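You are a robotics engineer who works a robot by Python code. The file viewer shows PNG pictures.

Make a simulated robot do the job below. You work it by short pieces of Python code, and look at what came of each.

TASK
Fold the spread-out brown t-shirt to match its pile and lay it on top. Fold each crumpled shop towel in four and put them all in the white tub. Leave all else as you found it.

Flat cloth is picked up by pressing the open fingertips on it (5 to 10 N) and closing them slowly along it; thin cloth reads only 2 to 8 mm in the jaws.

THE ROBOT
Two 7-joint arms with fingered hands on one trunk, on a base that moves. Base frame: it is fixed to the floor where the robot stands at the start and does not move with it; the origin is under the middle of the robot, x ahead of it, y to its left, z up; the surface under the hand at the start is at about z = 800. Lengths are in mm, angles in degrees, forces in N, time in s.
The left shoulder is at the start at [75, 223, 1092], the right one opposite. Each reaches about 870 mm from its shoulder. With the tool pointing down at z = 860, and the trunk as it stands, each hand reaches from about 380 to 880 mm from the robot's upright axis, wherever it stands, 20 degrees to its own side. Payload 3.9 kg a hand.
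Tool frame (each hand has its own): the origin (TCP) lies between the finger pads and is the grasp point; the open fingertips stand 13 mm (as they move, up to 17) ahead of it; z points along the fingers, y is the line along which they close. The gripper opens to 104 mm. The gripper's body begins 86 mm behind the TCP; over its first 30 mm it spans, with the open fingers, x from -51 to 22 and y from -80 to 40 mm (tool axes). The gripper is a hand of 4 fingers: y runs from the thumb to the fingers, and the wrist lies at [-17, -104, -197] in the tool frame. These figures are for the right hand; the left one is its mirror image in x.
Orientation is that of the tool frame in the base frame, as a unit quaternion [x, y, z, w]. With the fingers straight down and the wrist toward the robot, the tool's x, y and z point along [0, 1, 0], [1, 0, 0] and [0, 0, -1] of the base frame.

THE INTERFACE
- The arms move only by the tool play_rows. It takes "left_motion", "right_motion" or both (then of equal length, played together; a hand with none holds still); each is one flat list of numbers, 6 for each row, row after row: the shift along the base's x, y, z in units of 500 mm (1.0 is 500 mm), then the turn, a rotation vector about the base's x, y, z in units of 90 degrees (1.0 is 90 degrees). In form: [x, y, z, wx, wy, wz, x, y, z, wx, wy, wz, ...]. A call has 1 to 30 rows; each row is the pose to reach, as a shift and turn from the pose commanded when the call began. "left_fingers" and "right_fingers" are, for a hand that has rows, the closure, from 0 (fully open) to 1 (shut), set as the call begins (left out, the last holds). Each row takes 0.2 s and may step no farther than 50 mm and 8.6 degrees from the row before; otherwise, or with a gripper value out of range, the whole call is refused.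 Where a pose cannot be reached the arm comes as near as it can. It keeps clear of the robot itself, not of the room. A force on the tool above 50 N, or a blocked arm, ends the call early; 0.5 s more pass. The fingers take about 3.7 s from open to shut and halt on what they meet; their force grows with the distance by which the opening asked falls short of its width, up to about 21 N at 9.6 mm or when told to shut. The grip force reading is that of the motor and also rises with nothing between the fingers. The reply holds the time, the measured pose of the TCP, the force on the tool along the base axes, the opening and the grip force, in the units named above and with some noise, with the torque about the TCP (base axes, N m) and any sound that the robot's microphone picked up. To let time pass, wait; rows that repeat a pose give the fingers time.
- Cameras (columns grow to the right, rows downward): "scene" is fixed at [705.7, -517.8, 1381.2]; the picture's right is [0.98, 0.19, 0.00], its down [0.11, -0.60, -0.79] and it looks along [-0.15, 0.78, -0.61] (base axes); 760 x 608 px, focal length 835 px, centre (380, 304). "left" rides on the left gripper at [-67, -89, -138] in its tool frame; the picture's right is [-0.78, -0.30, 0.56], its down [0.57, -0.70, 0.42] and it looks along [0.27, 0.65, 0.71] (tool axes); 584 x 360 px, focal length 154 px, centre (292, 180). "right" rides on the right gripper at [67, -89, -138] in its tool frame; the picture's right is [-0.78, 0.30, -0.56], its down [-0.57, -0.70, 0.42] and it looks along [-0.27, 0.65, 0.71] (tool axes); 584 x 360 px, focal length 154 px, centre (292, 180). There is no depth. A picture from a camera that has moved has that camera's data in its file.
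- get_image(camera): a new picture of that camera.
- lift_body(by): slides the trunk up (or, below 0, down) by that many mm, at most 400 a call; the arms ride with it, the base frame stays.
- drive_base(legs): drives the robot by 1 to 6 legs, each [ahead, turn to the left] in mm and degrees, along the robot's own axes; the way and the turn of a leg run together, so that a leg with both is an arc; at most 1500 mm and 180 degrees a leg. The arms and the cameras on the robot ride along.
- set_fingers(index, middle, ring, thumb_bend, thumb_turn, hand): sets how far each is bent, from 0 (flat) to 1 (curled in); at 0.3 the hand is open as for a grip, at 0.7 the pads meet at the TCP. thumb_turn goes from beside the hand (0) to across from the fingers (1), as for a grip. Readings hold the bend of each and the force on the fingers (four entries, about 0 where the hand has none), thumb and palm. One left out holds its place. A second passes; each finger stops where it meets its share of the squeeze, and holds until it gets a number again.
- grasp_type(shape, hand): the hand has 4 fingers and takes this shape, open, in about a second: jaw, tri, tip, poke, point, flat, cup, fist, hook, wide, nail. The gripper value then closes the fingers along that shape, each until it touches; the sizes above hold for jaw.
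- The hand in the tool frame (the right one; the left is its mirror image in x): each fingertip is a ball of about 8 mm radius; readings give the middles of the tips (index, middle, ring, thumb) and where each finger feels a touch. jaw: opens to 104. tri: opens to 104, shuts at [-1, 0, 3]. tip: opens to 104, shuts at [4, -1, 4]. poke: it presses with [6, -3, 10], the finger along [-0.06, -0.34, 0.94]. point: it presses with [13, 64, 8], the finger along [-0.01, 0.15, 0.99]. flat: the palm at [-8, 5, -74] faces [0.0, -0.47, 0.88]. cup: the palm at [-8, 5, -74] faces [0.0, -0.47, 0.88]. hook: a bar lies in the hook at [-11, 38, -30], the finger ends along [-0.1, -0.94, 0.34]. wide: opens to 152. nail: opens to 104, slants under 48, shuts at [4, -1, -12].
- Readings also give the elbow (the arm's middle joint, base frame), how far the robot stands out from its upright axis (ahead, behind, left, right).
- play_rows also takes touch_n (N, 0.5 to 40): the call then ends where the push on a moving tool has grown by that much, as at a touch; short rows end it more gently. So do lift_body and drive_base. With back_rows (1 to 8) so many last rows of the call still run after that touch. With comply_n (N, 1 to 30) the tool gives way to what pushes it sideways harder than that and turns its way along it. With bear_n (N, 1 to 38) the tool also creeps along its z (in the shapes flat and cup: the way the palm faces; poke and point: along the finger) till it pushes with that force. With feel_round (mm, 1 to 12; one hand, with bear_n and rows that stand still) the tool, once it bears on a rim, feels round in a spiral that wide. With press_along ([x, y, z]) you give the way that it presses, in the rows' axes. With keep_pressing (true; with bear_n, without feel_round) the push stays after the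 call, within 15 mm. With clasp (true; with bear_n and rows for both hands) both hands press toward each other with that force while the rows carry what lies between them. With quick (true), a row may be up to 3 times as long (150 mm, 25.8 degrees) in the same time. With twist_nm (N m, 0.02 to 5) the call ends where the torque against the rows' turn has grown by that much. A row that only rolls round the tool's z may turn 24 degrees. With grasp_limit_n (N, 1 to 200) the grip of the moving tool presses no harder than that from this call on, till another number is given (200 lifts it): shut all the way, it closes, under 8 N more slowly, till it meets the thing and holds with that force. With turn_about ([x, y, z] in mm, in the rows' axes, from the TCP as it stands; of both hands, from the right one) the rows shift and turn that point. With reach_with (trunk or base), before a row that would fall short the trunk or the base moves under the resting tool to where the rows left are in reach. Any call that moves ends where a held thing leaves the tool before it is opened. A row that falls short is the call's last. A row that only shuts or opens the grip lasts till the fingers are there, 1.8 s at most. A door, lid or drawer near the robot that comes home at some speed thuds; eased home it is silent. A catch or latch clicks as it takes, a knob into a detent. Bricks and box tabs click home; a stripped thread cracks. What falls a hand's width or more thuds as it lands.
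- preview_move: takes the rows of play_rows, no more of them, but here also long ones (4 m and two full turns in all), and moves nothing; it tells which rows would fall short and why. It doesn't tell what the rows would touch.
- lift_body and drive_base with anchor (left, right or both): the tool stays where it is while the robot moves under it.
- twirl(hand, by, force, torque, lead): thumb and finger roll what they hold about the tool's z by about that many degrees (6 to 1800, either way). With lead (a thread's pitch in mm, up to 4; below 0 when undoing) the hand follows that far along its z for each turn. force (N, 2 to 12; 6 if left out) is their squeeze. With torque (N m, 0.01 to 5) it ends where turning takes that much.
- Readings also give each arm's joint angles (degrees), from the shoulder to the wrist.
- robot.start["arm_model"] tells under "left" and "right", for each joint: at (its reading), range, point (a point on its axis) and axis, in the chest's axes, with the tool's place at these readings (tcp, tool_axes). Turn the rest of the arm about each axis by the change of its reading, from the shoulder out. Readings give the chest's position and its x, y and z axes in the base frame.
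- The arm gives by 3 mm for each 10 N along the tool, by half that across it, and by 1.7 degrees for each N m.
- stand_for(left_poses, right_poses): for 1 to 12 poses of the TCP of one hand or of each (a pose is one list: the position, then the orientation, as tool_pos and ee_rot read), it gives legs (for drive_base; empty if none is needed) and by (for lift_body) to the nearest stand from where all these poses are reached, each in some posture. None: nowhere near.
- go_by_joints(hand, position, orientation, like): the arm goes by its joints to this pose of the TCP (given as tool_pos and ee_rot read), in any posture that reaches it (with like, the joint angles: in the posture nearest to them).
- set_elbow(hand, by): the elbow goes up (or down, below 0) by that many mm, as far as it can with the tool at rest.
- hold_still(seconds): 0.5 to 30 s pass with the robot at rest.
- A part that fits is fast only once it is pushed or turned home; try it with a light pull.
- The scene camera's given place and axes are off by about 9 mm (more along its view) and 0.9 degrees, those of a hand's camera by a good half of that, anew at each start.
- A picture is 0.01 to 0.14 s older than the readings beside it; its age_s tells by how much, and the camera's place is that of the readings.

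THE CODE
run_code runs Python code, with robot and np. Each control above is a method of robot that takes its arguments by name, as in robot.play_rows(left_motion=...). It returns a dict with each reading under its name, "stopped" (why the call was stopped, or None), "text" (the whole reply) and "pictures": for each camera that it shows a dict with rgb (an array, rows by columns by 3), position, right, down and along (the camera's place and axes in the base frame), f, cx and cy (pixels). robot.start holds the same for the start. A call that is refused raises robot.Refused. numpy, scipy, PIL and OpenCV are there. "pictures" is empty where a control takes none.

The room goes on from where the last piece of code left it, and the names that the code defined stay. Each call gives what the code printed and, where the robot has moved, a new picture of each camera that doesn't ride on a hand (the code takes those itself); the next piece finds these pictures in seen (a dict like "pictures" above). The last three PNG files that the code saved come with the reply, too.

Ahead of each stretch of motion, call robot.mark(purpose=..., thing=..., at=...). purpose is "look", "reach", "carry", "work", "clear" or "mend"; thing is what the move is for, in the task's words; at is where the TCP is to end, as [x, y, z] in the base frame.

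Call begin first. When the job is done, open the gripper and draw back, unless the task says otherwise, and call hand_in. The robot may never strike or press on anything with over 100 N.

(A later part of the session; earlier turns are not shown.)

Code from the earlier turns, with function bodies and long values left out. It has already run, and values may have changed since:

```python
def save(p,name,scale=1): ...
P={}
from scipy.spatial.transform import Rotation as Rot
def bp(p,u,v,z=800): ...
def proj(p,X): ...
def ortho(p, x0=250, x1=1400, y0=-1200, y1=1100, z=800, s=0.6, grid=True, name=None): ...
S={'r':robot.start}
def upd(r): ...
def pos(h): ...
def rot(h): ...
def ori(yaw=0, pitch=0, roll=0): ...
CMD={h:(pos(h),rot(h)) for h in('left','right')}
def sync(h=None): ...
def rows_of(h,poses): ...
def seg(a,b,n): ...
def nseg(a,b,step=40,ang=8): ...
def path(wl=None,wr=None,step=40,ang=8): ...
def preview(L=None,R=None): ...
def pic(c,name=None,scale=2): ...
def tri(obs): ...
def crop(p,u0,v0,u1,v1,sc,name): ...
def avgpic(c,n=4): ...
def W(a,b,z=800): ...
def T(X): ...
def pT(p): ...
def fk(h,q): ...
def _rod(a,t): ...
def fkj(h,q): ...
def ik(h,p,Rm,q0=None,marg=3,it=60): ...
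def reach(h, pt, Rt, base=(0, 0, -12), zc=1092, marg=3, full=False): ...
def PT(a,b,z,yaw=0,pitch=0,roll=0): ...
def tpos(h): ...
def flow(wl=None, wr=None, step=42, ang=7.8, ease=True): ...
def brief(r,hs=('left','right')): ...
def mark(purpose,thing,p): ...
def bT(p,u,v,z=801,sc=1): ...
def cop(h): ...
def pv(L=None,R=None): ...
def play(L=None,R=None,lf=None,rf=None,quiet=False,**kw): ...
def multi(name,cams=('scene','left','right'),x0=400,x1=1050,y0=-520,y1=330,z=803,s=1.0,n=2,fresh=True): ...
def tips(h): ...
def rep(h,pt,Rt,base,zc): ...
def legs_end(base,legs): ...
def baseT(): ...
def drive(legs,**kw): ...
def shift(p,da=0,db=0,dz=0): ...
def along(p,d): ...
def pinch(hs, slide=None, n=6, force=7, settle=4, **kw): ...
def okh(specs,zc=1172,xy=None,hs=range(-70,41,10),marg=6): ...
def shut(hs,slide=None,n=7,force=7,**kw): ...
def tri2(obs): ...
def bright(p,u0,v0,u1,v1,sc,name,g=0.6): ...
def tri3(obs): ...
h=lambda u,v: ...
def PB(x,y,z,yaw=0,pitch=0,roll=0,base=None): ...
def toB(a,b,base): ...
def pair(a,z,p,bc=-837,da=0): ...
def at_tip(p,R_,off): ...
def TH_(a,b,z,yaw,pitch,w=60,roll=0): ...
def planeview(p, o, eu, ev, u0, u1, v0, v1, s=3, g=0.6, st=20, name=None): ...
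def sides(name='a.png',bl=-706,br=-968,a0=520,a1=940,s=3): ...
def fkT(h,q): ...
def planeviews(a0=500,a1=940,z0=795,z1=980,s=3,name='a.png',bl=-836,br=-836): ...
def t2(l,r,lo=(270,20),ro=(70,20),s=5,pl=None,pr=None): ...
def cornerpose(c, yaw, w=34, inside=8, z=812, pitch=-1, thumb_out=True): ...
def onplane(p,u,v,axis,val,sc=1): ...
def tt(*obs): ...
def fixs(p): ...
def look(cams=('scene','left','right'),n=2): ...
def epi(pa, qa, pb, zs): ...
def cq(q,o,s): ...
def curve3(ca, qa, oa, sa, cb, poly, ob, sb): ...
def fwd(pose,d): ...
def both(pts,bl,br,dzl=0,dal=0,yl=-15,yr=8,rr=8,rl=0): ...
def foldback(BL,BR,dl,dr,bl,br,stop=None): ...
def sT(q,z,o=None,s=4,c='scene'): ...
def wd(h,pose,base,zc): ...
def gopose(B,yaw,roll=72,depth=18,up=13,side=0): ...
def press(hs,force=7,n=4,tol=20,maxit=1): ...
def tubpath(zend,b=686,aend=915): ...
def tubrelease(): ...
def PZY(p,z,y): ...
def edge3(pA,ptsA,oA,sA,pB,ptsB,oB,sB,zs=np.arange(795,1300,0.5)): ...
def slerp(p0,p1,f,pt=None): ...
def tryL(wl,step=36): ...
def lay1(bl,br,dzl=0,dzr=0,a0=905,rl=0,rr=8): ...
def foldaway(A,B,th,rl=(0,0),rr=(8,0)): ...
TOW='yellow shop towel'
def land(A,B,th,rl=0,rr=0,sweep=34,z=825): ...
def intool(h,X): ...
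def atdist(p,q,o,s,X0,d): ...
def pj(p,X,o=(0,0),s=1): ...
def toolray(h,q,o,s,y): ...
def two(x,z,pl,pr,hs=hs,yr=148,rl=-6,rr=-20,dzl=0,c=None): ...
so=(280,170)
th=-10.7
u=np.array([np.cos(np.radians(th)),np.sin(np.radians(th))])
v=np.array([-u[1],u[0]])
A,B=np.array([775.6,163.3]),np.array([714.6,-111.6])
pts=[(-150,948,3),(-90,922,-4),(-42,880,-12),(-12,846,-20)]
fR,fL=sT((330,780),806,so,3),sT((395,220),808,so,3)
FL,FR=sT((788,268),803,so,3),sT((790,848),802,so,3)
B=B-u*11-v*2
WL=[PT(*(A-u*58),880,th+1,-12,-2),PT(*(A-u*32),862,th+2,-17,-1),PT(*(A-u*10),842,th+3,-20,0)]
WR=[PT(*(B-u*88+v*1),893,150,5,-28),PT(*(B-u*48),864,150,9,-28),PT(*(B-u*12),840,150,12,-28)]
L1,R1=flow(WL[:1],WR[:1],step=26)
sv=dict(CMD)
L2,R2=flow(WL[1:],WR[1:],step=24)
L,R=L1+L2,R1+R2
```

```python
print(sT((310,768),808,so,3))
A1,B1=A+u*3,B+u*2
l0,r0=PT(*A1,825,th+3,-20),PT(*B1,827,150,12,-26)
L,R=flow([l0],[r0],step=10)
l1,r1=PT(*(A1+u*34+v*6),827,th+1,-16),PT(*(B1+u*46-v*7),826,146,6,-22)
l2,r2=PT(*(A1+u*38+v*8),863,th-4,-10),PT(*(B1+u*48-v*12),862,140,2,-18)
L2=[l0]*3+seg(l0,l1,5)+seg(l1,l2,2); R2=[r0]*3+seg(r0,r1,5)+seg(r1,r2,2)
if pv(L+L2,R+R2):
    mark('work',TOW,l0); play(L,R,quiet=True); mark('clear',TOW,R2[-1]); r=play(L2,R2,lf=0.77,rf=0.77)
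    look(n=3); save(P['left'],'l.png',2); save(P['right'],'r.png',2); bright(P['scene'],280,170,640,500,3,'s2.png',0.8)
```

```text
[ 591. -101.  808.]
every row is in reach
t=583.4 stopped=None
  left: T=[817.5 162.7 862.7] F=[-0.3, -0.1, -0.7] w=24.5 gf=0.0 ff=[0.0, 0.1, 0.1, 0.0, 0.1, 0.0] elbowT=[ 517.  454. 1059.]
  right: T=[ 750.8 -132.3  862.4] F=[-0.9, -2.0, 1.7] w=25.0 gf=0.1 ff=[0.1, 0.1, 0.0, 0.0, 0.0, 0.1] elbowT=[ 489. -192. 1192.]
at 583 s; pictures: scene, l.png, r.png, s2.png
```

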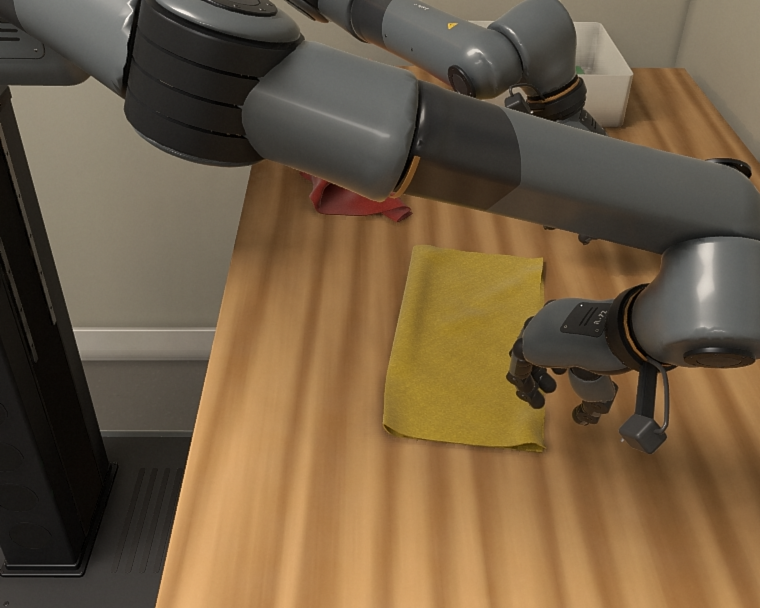

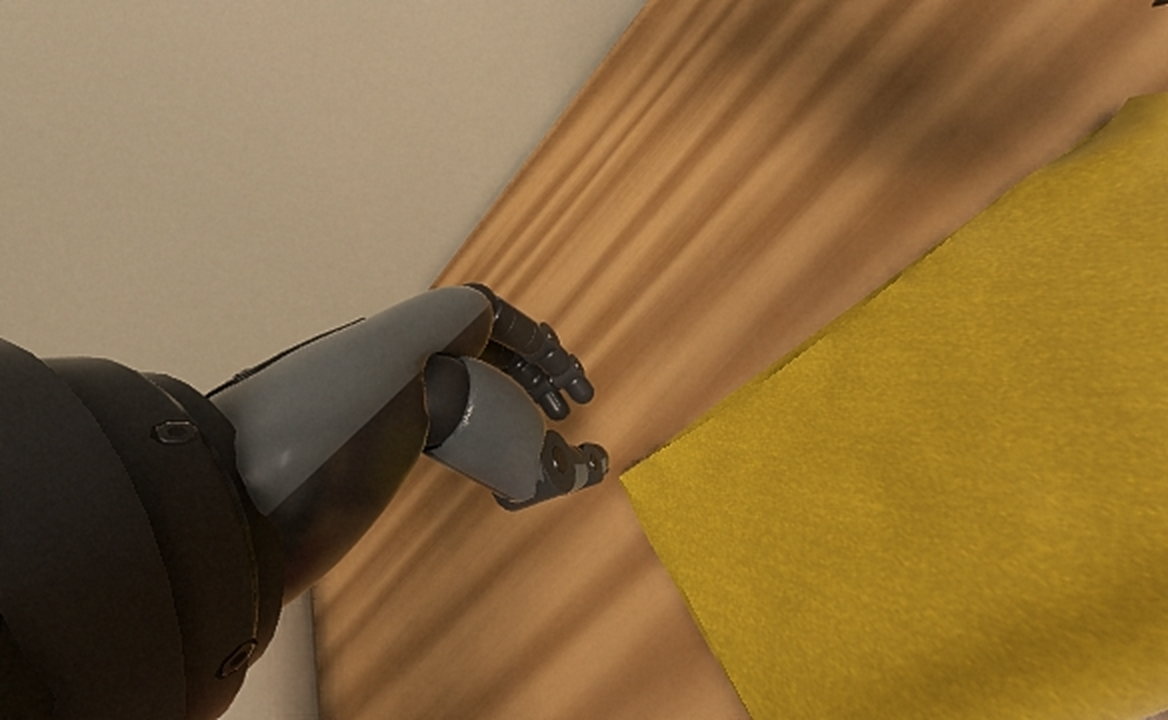

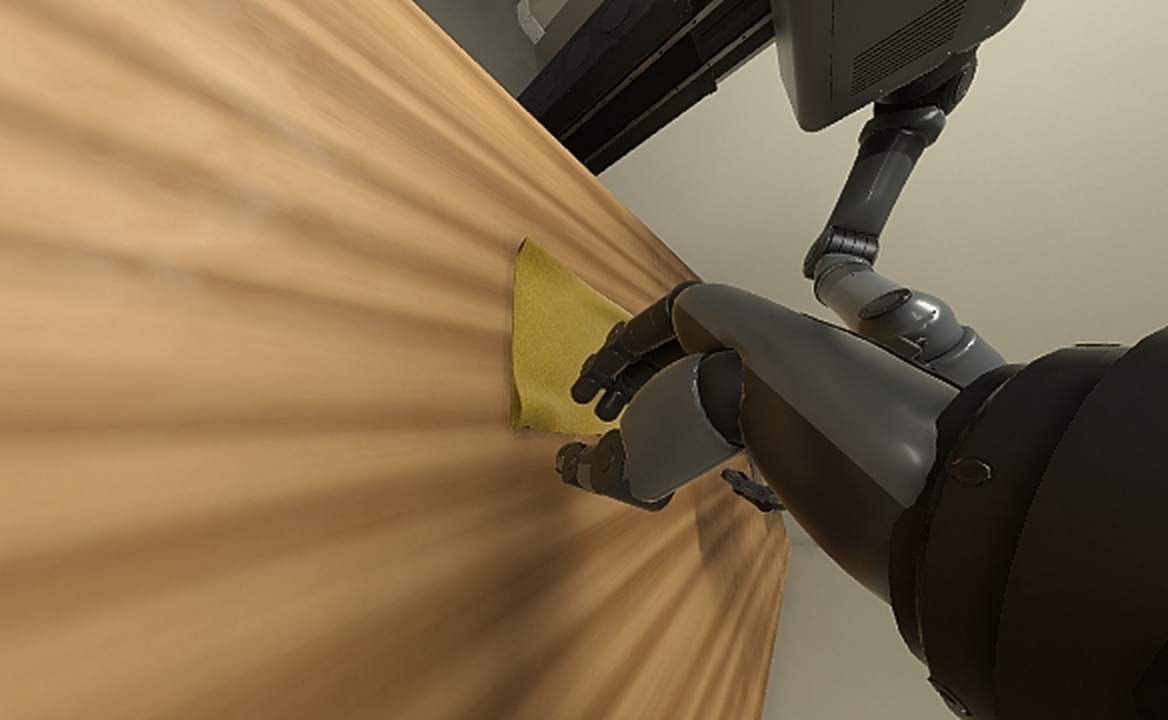

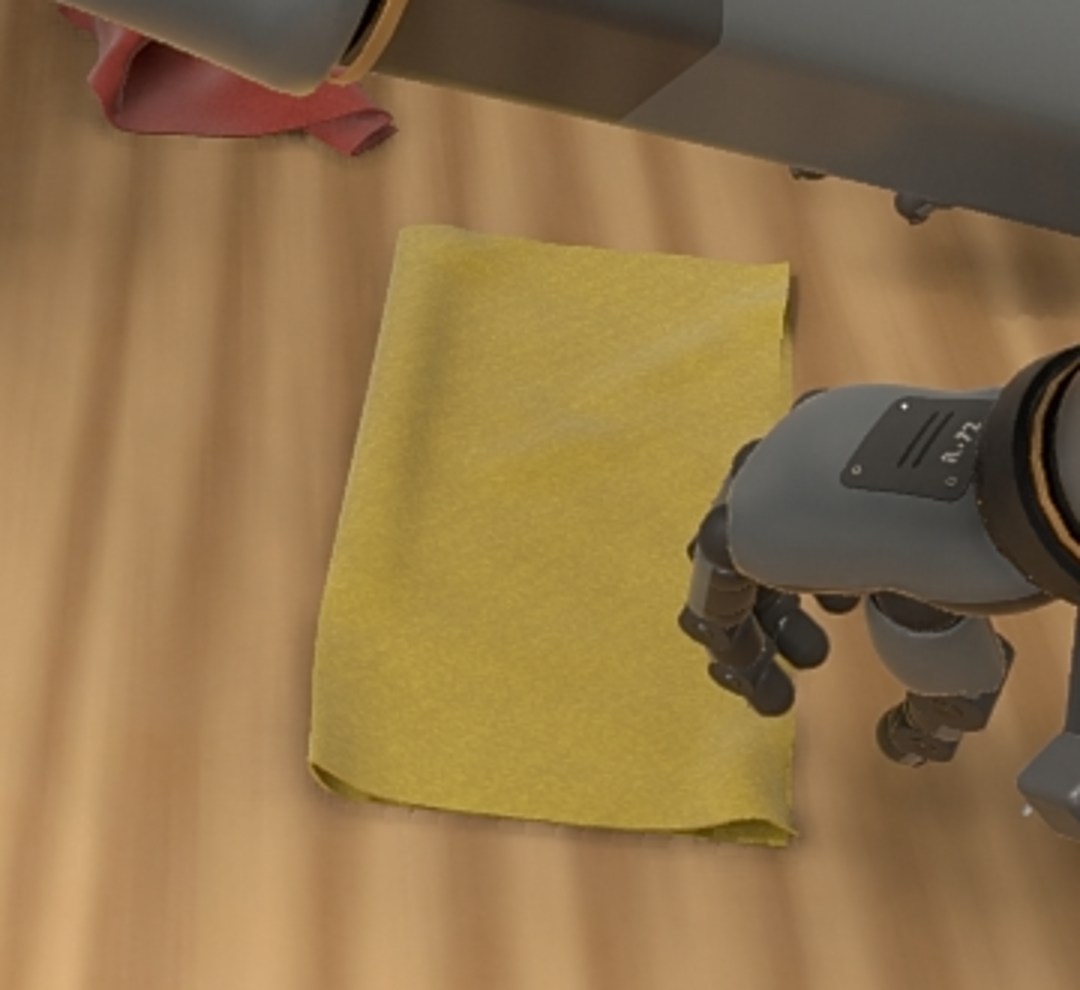

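```python
c=(690,37); yw=-99
G2=PT(*c,817,yw,1.5)
WL=[PT(765,120,885,-55,-4),PT(700,47,862,-92,0),PT(*c,835,yw,1.5),G2]
r0=CMD['right']; r1=PT(525,-160,965,30,10,0)
WR=[slerp(r0,r1,0.3,(700,-175,915)),slerp(r0,r1,0.75,(590,-180,955)),slerp(r0,r1,0.95),r1]
L,R=flow(WL,WR,step=30); print(len(L))
if pv(L,R):
    mark('reach',TOW,G2); r=play(L,R,lf=0.30,rf=0.68)
    mark('work',TOW,G2); press(['left'],10)
    print(S['r']['left_fingertips'])
    look(n=2); bright(P['scene'],280,170,640,500,3,'s2.png',0.8); save(P['right'],'r.png',2)
```

```text
17
every row is in reach
t=587.8 stopped=None
  left: T=[689.8  36.9 816.7] F=[-0.2, -0.1, -1.3] w=73.4 gf=0.1 ff=[0.0, 0.1, 0.0, 0.0, 0.1, 0.0] elbowT=[ 518.  425. 1061.]
  right: T=[ 525.1 -160.8  965.5] F=[-0.7, -0.8, 0.1] w=33.3 gf=0.1 ff=[0.0, 0.1, 0.0, 0.0, 0.1, 0.0] elbowT=[ 156. -214. 1374.]
t=589.0 stopped=None
  left: T=[689.9  35.5 811.5] F=[-0.4, -0.5, 9.6] w=73.1 gf=0.0 ff=[0.1, 0.0, 0.1, 0.0, 0.1, 0.0] elbowT=[ 517.  419. 1061.]
{'left': array([ -1., -38.])}
t=590.1 stopped=None
  left: T=[690.   35.5 811.3] F=[-0.8, 0.3, 9.9] w=73.9 gf=4.2 ff=[0.1, 0.0, 0.0, 0.0, 0.1, 0.1] elbowT=[ 517.  419. 1062.]
{'left': array([-3., -4.])}
[[-11.2, 43.3, 3.8], [11.2, 44.6, 3.3], [33.1, 39.8, -1.1], [0.0, -45.9, 2.9]]
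at 590 s; pictures: scene, s2.png, r.png
```

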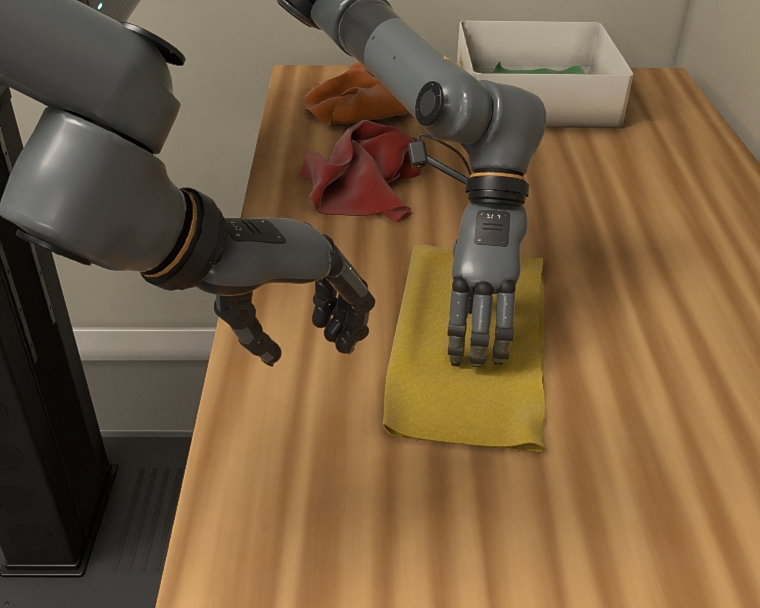

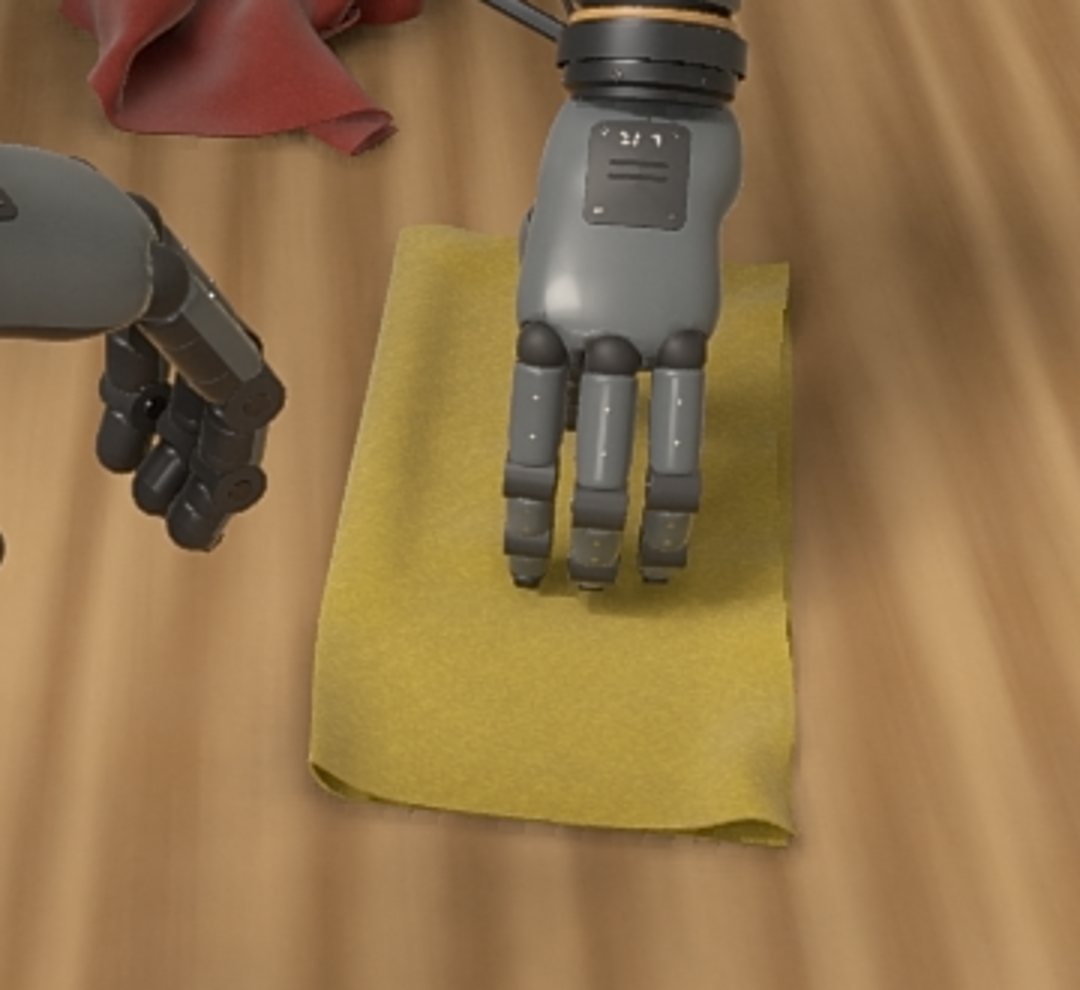

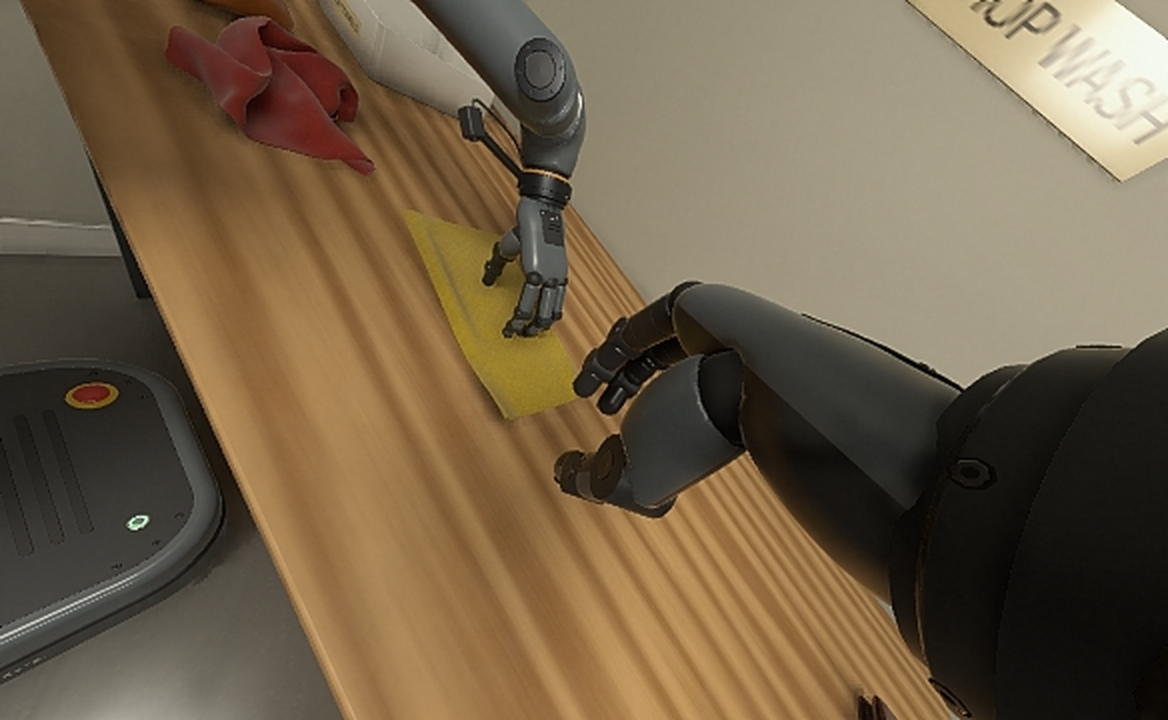

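```python
def shut2(h,slide,n=12,force=10,dp=1.5,hold=3):
    p0=CMD[h]; Q=[]
    for i in range(1,n+1):
        q=along(p0,slide*i/n); Q.append((q[0],q[1]*Rot.from_euler('x',-dp*i/n*SGN,degrees=True)))
    Q+= [Q[-1]]*hold
    r=play(Q if h=='left' else None,Q if h=='right' else None,lf=1,rf=1,bear_n=force); print(cop(h),r[h+'_fingertips']); return r
# sign check: positive pitch must lower the thumb
t0=PT(0,0,0,0,0)[1]; SGN=1 if (t0*Rot.from_euler('x',-1,degrees=True)).apply([0,-40,0])[2]<0 else -1; print(SGN)
r=shut2('left',-34,n=13)
look(n=3); bright(P['scene'],340,200,600,470,4,'s2.png',0.8); save(P['left'],'l.png',2); bright(P['right'],180,80,320,230,7,'r.png',0.7)
```

```text
1
t=593.6 stopped=None
  left: T=[694.8  66.5 811.6] F=[0.0, -3.2, 11.1] w=8.9 gf=21.5 ff=[0.0, 0.0, 0.0, 0.0, 0.0, 0.1] elbowT=[ 514.  449. 1056.]
[-5. 14.] [[-8.5, 13.4, 3.8], [10.7, 11.9, 4.7], [30.5, 7.3, 1.1], [0.7, -6.4, 0.0]]
at 594 s; pictures: scene, s2.png, l.png, r.png
```

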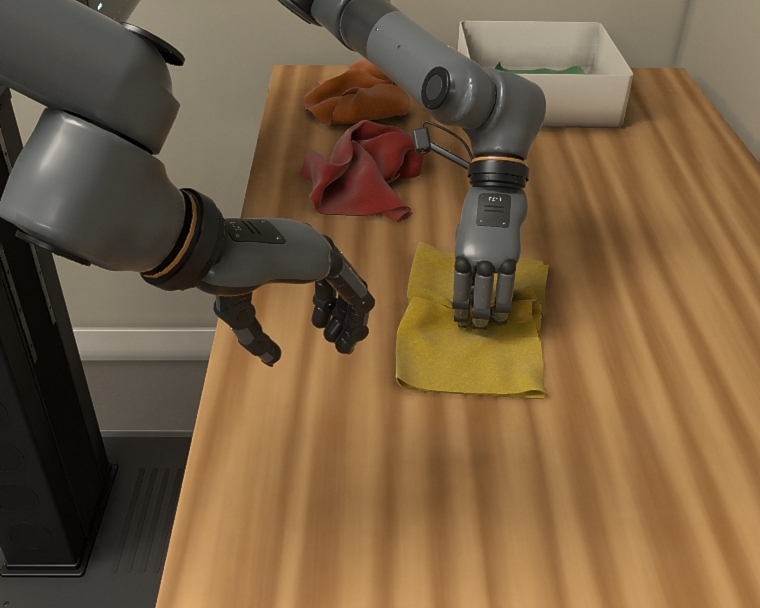

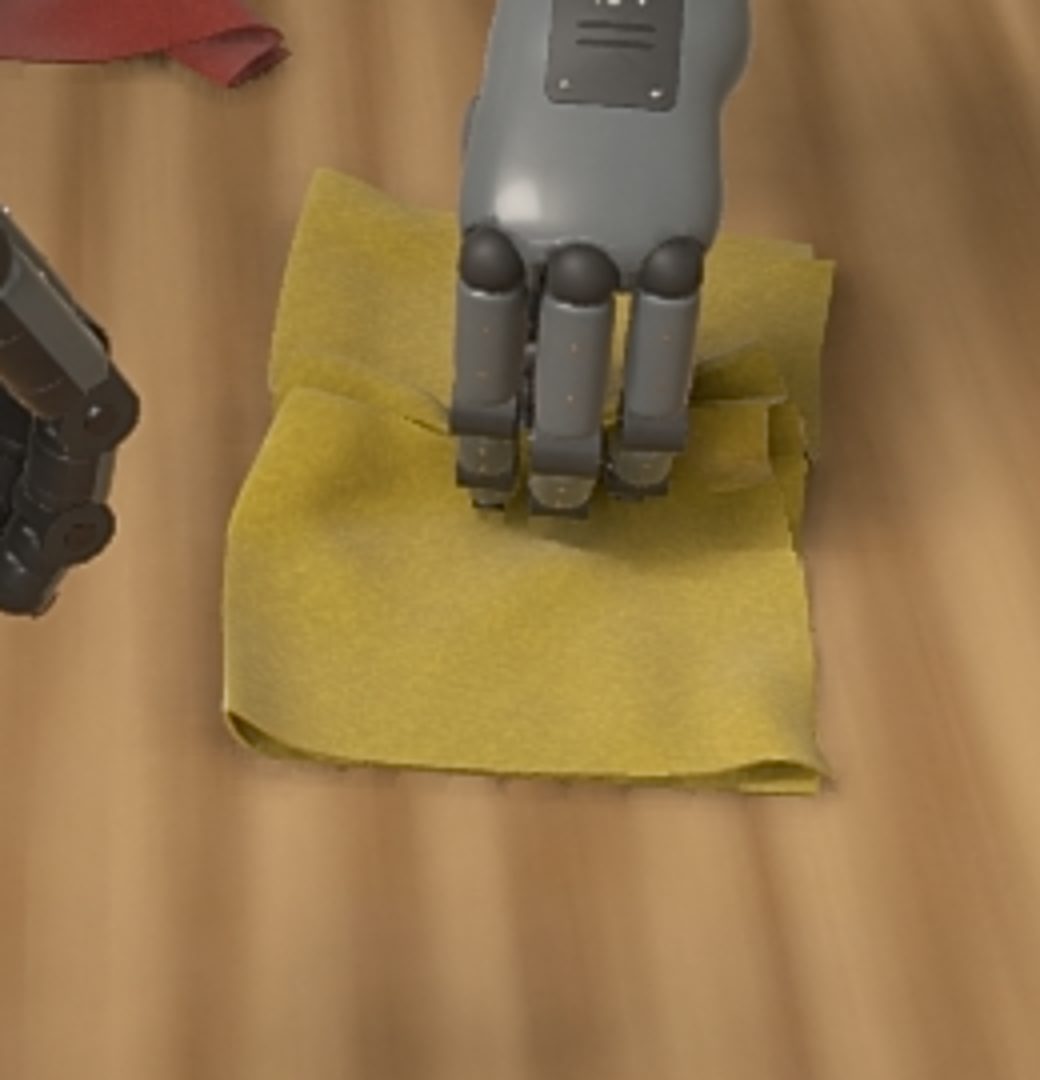

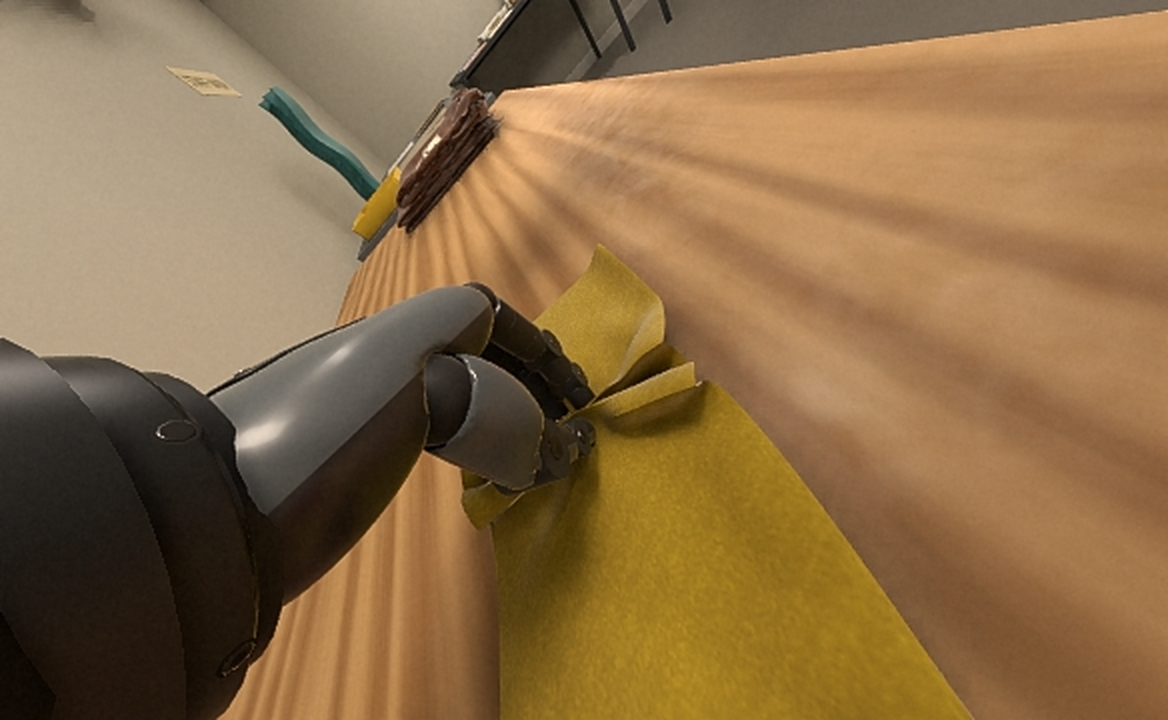

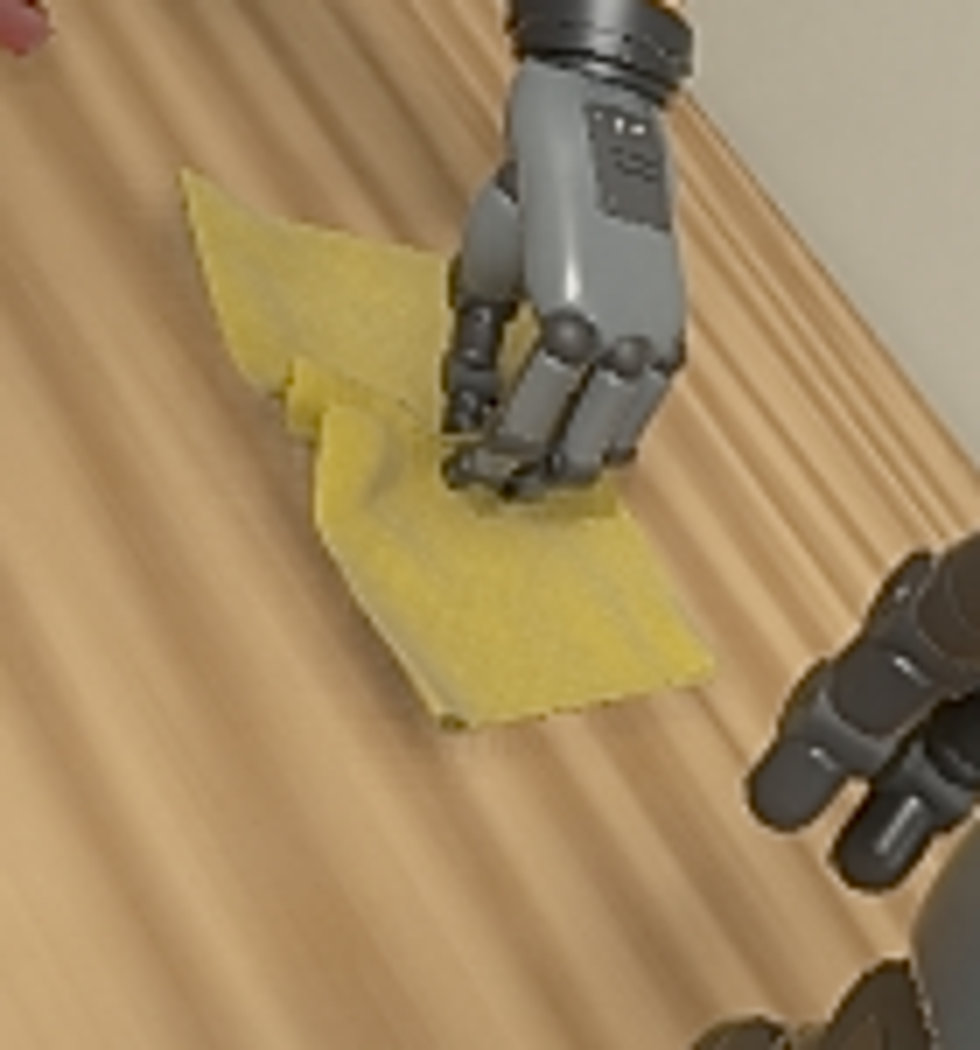

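```python
a,b,z=T(pos('left'))
L,_=flow([PT(a,b,885,yw,1.5)],None,step=16)
mark('work',TOW,L[-1]); r=play(L,None); print(r['left_fingertips'])
look(n=3); bright(P['scene'],340,180,600,450,4,'s2.png',0.8); save(P['left'],'l.png',2); bright(P['right'],180,60,320,210,7,'r.png',0.7)
```

```text
t=595.3 stopped=None
  left: T=[696.   70.5 882.2] F=[-0.1, 0.0, -1.3] w=7.8 gf=20.9 ff=[0.0, 0.1, 0.1, 0.0, 0.1, 0.0] elbowT=[ 528.  465. 1075.]
[[-7.9, 11.0, 4.2], [10.8, 10.9, 4.3], [30.0, 6.1, 1.3], [0.7, -6.4, 0.0]]
at 596 s; pictures: scene, s2.png, l.png, r.png
```

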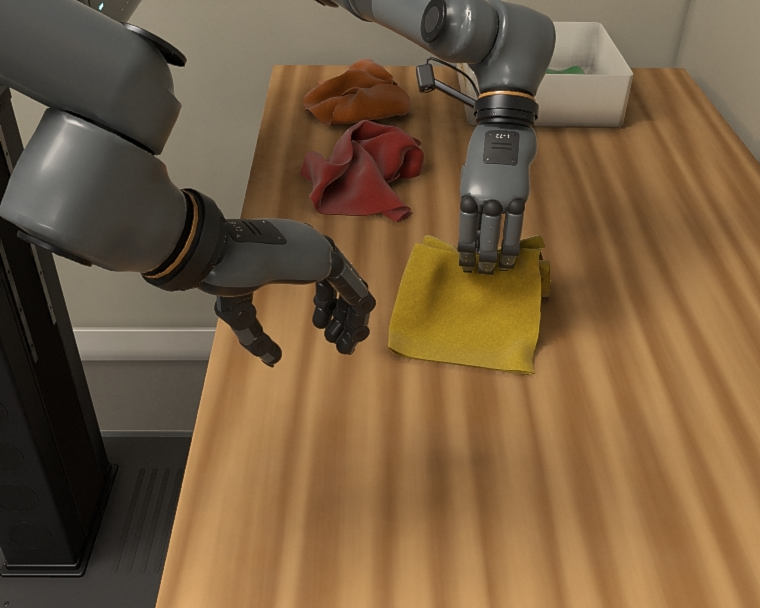

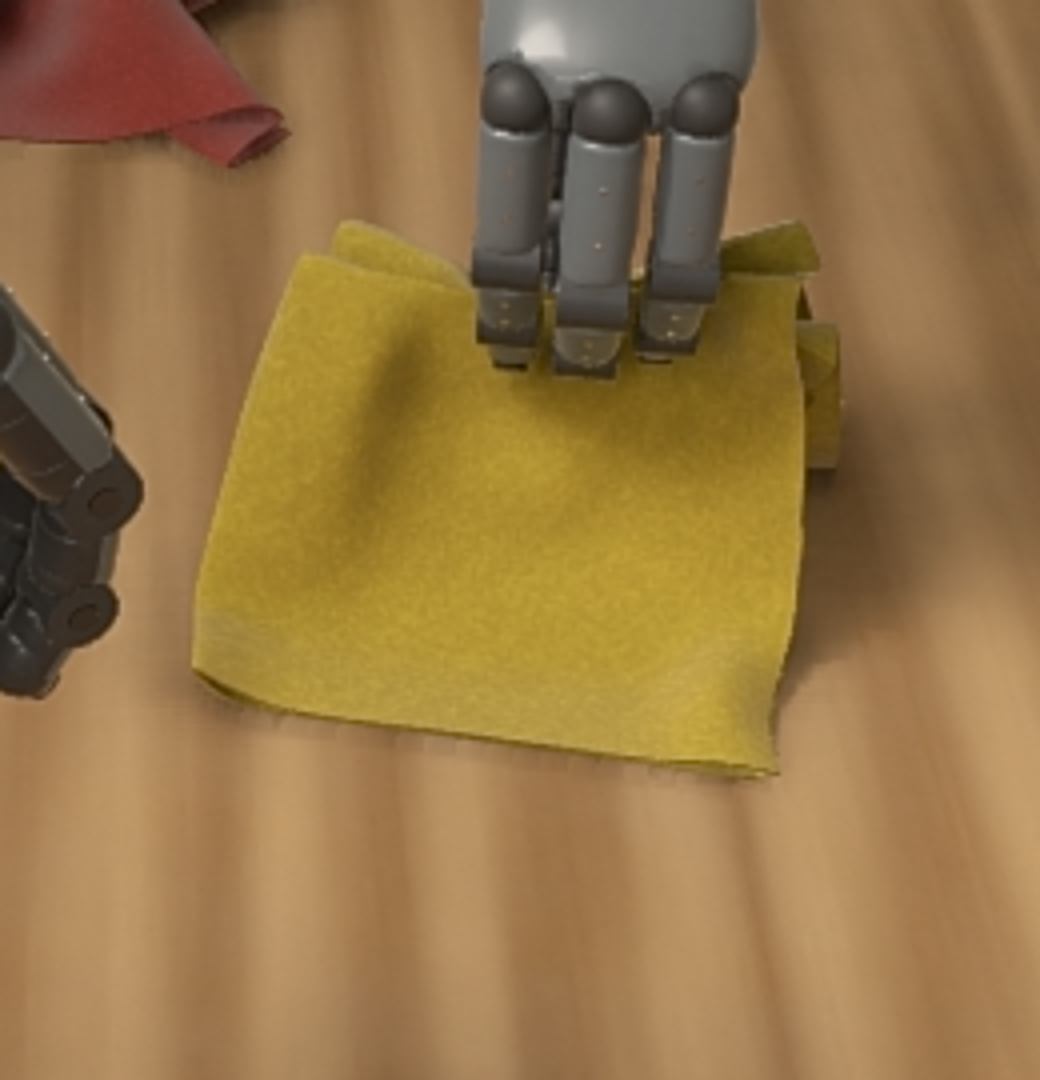

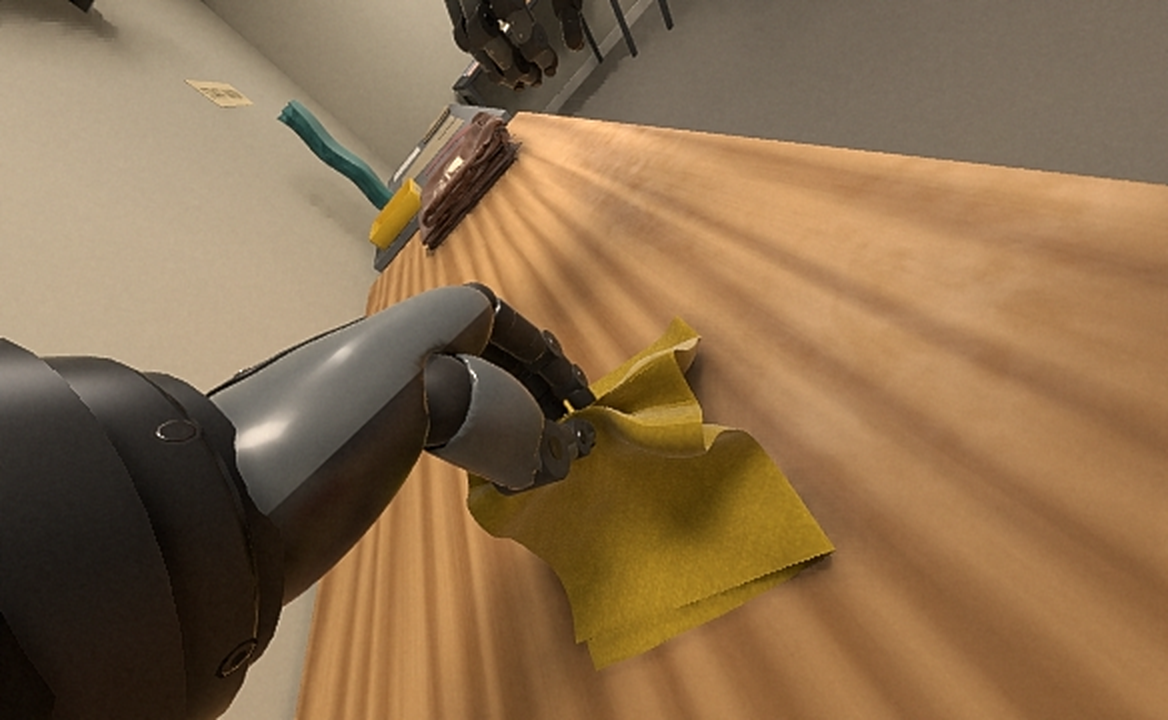

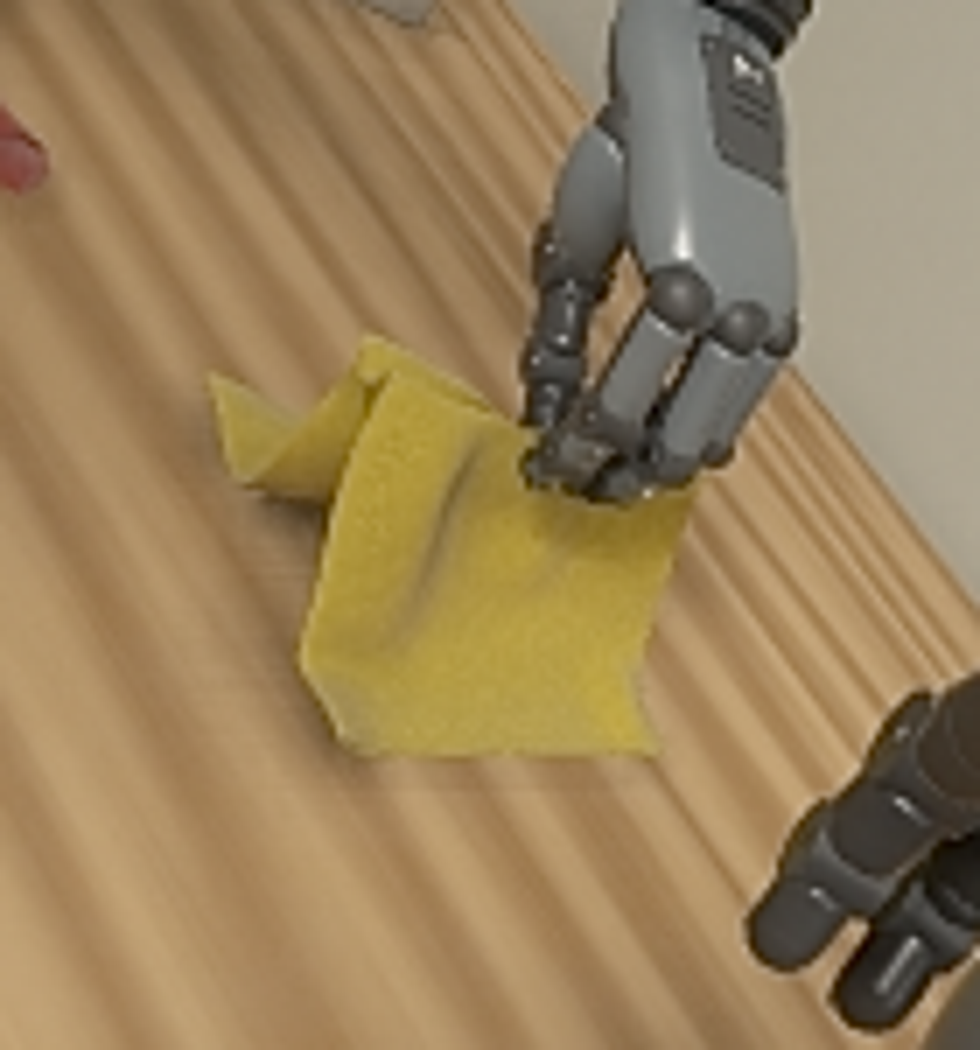

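```python
L,_=flow([PT(a+1,b+2,950,yw,1.5),PT(a+8,b+22,990,yw+6,2)],None,step=20)
mark('carry',TOW,L[-1]); r=play(L,None)
look(n=3); bright(P['scene'],360,110,620,380,4,'s2.png',0.8); save(P['left'],'l.png',2); bright(P['right'],180,20,320,170,7,'r.png',0.7)
```

```text
t=597.4 stopped=None
  left: T=[701.6  87.9 990. ] F=[-0.3, -0.1, -1.8] w=7.7 gf=20.8 ff=[0.0, 0.1, 0.0, 0.0, 0.0, 0.1] elbowT=[ 543.  492. 1108.]
at 599 s; pictures: scene, s2.png, l.png, r.png
```

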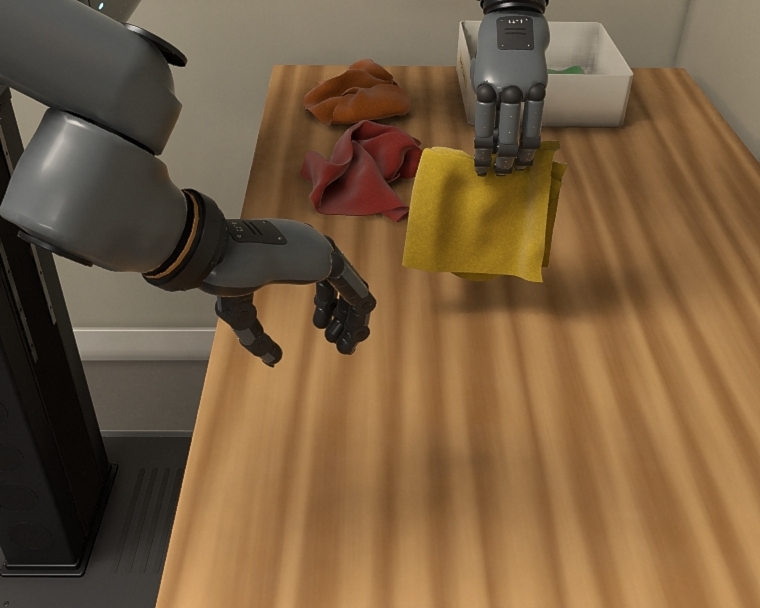

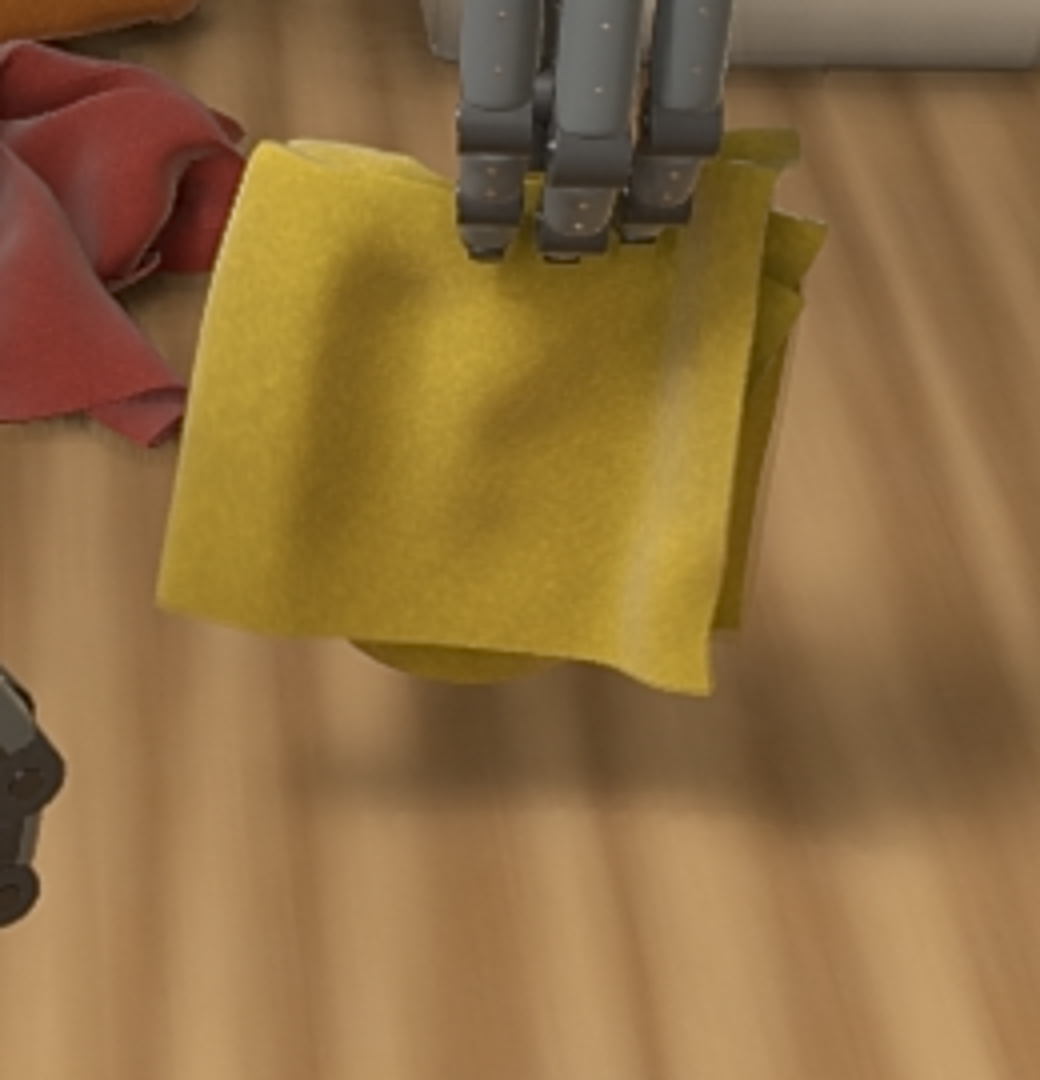

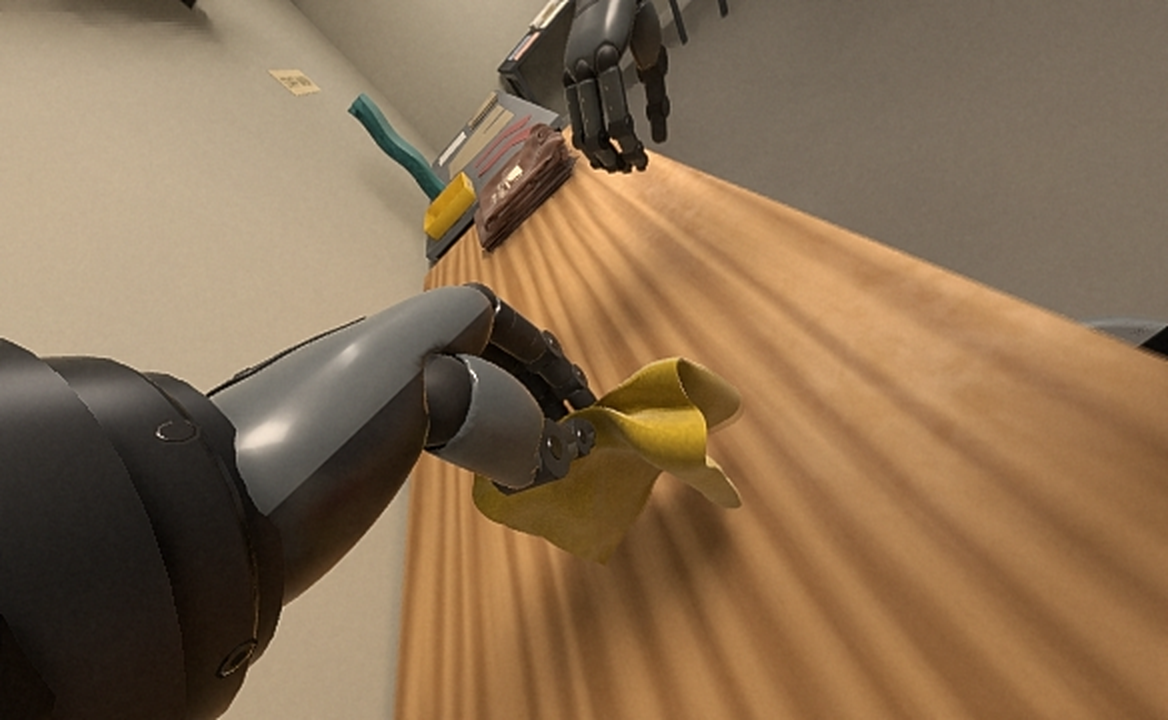

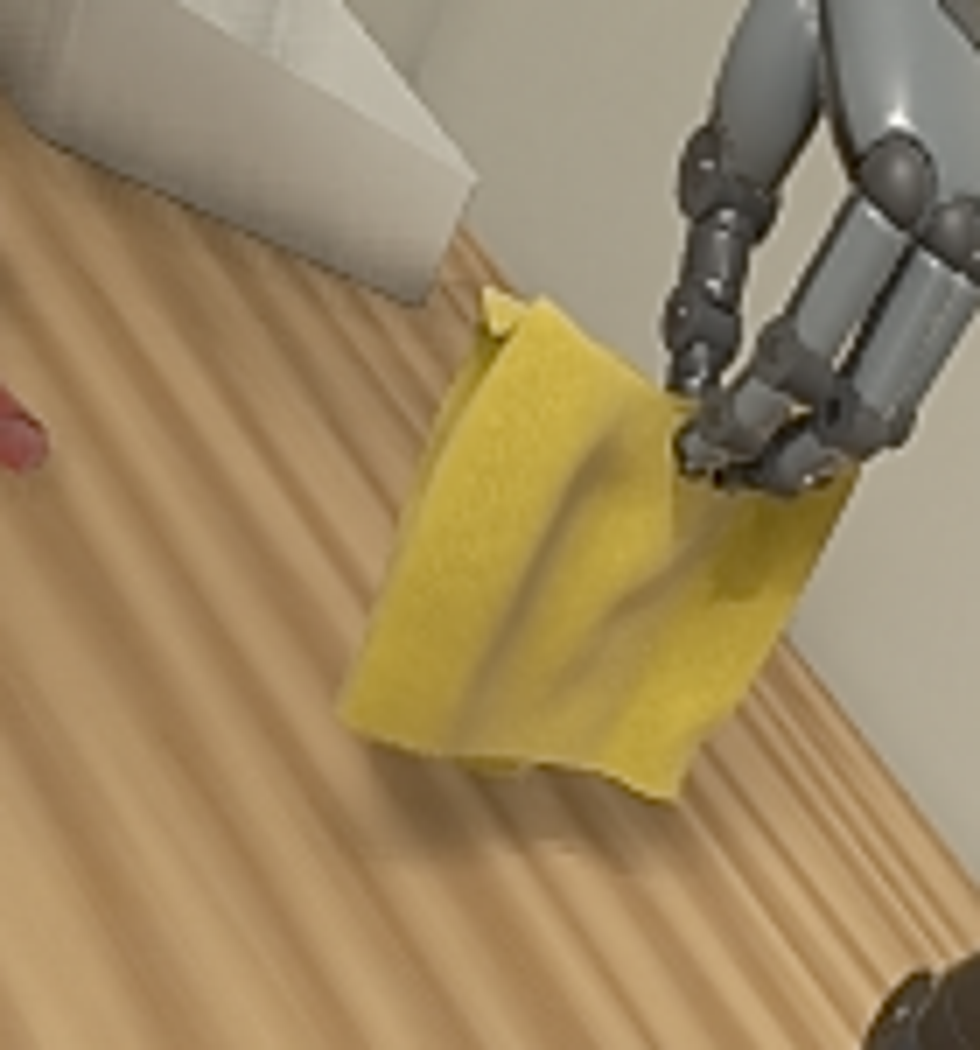

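```python
WL=[PT(745,260,1035,-60,3),PT(715,520,1042,-15,8),PT(705,672,1020,0,8)]
L,_=flow(WL,None,step=34)
sv=dict(CMD); CMD['left']=WL[-1]
L2,_=flow(tubpath(836,b=684,aend=911),None,step=24); CMD.update(sv)
print(len(L),len(L2))
if pv(L,None):
    mark('carry',TOW,L2[-1]); r=play(L,None)
    look(('left','scene'),n=2); save(P['left'],'l.png',2); bright(P['scene'],380,0,660,140,4,'s2.png',0.8)
```

```text
19 13
every row is in reach
t=605.5 stopped=None
  left: T=[ 704.8  671.5 1019.8] F=[-0.6, -0.1, -0.8] w=2.4 gf=21.0 ff=[0.1, 0.0, 0.0, 0.1, 0.0, 0.0] elbowT=[ 232.  718. 1117.]
at 606 s; pictures: scene, l.png, s2.png
```

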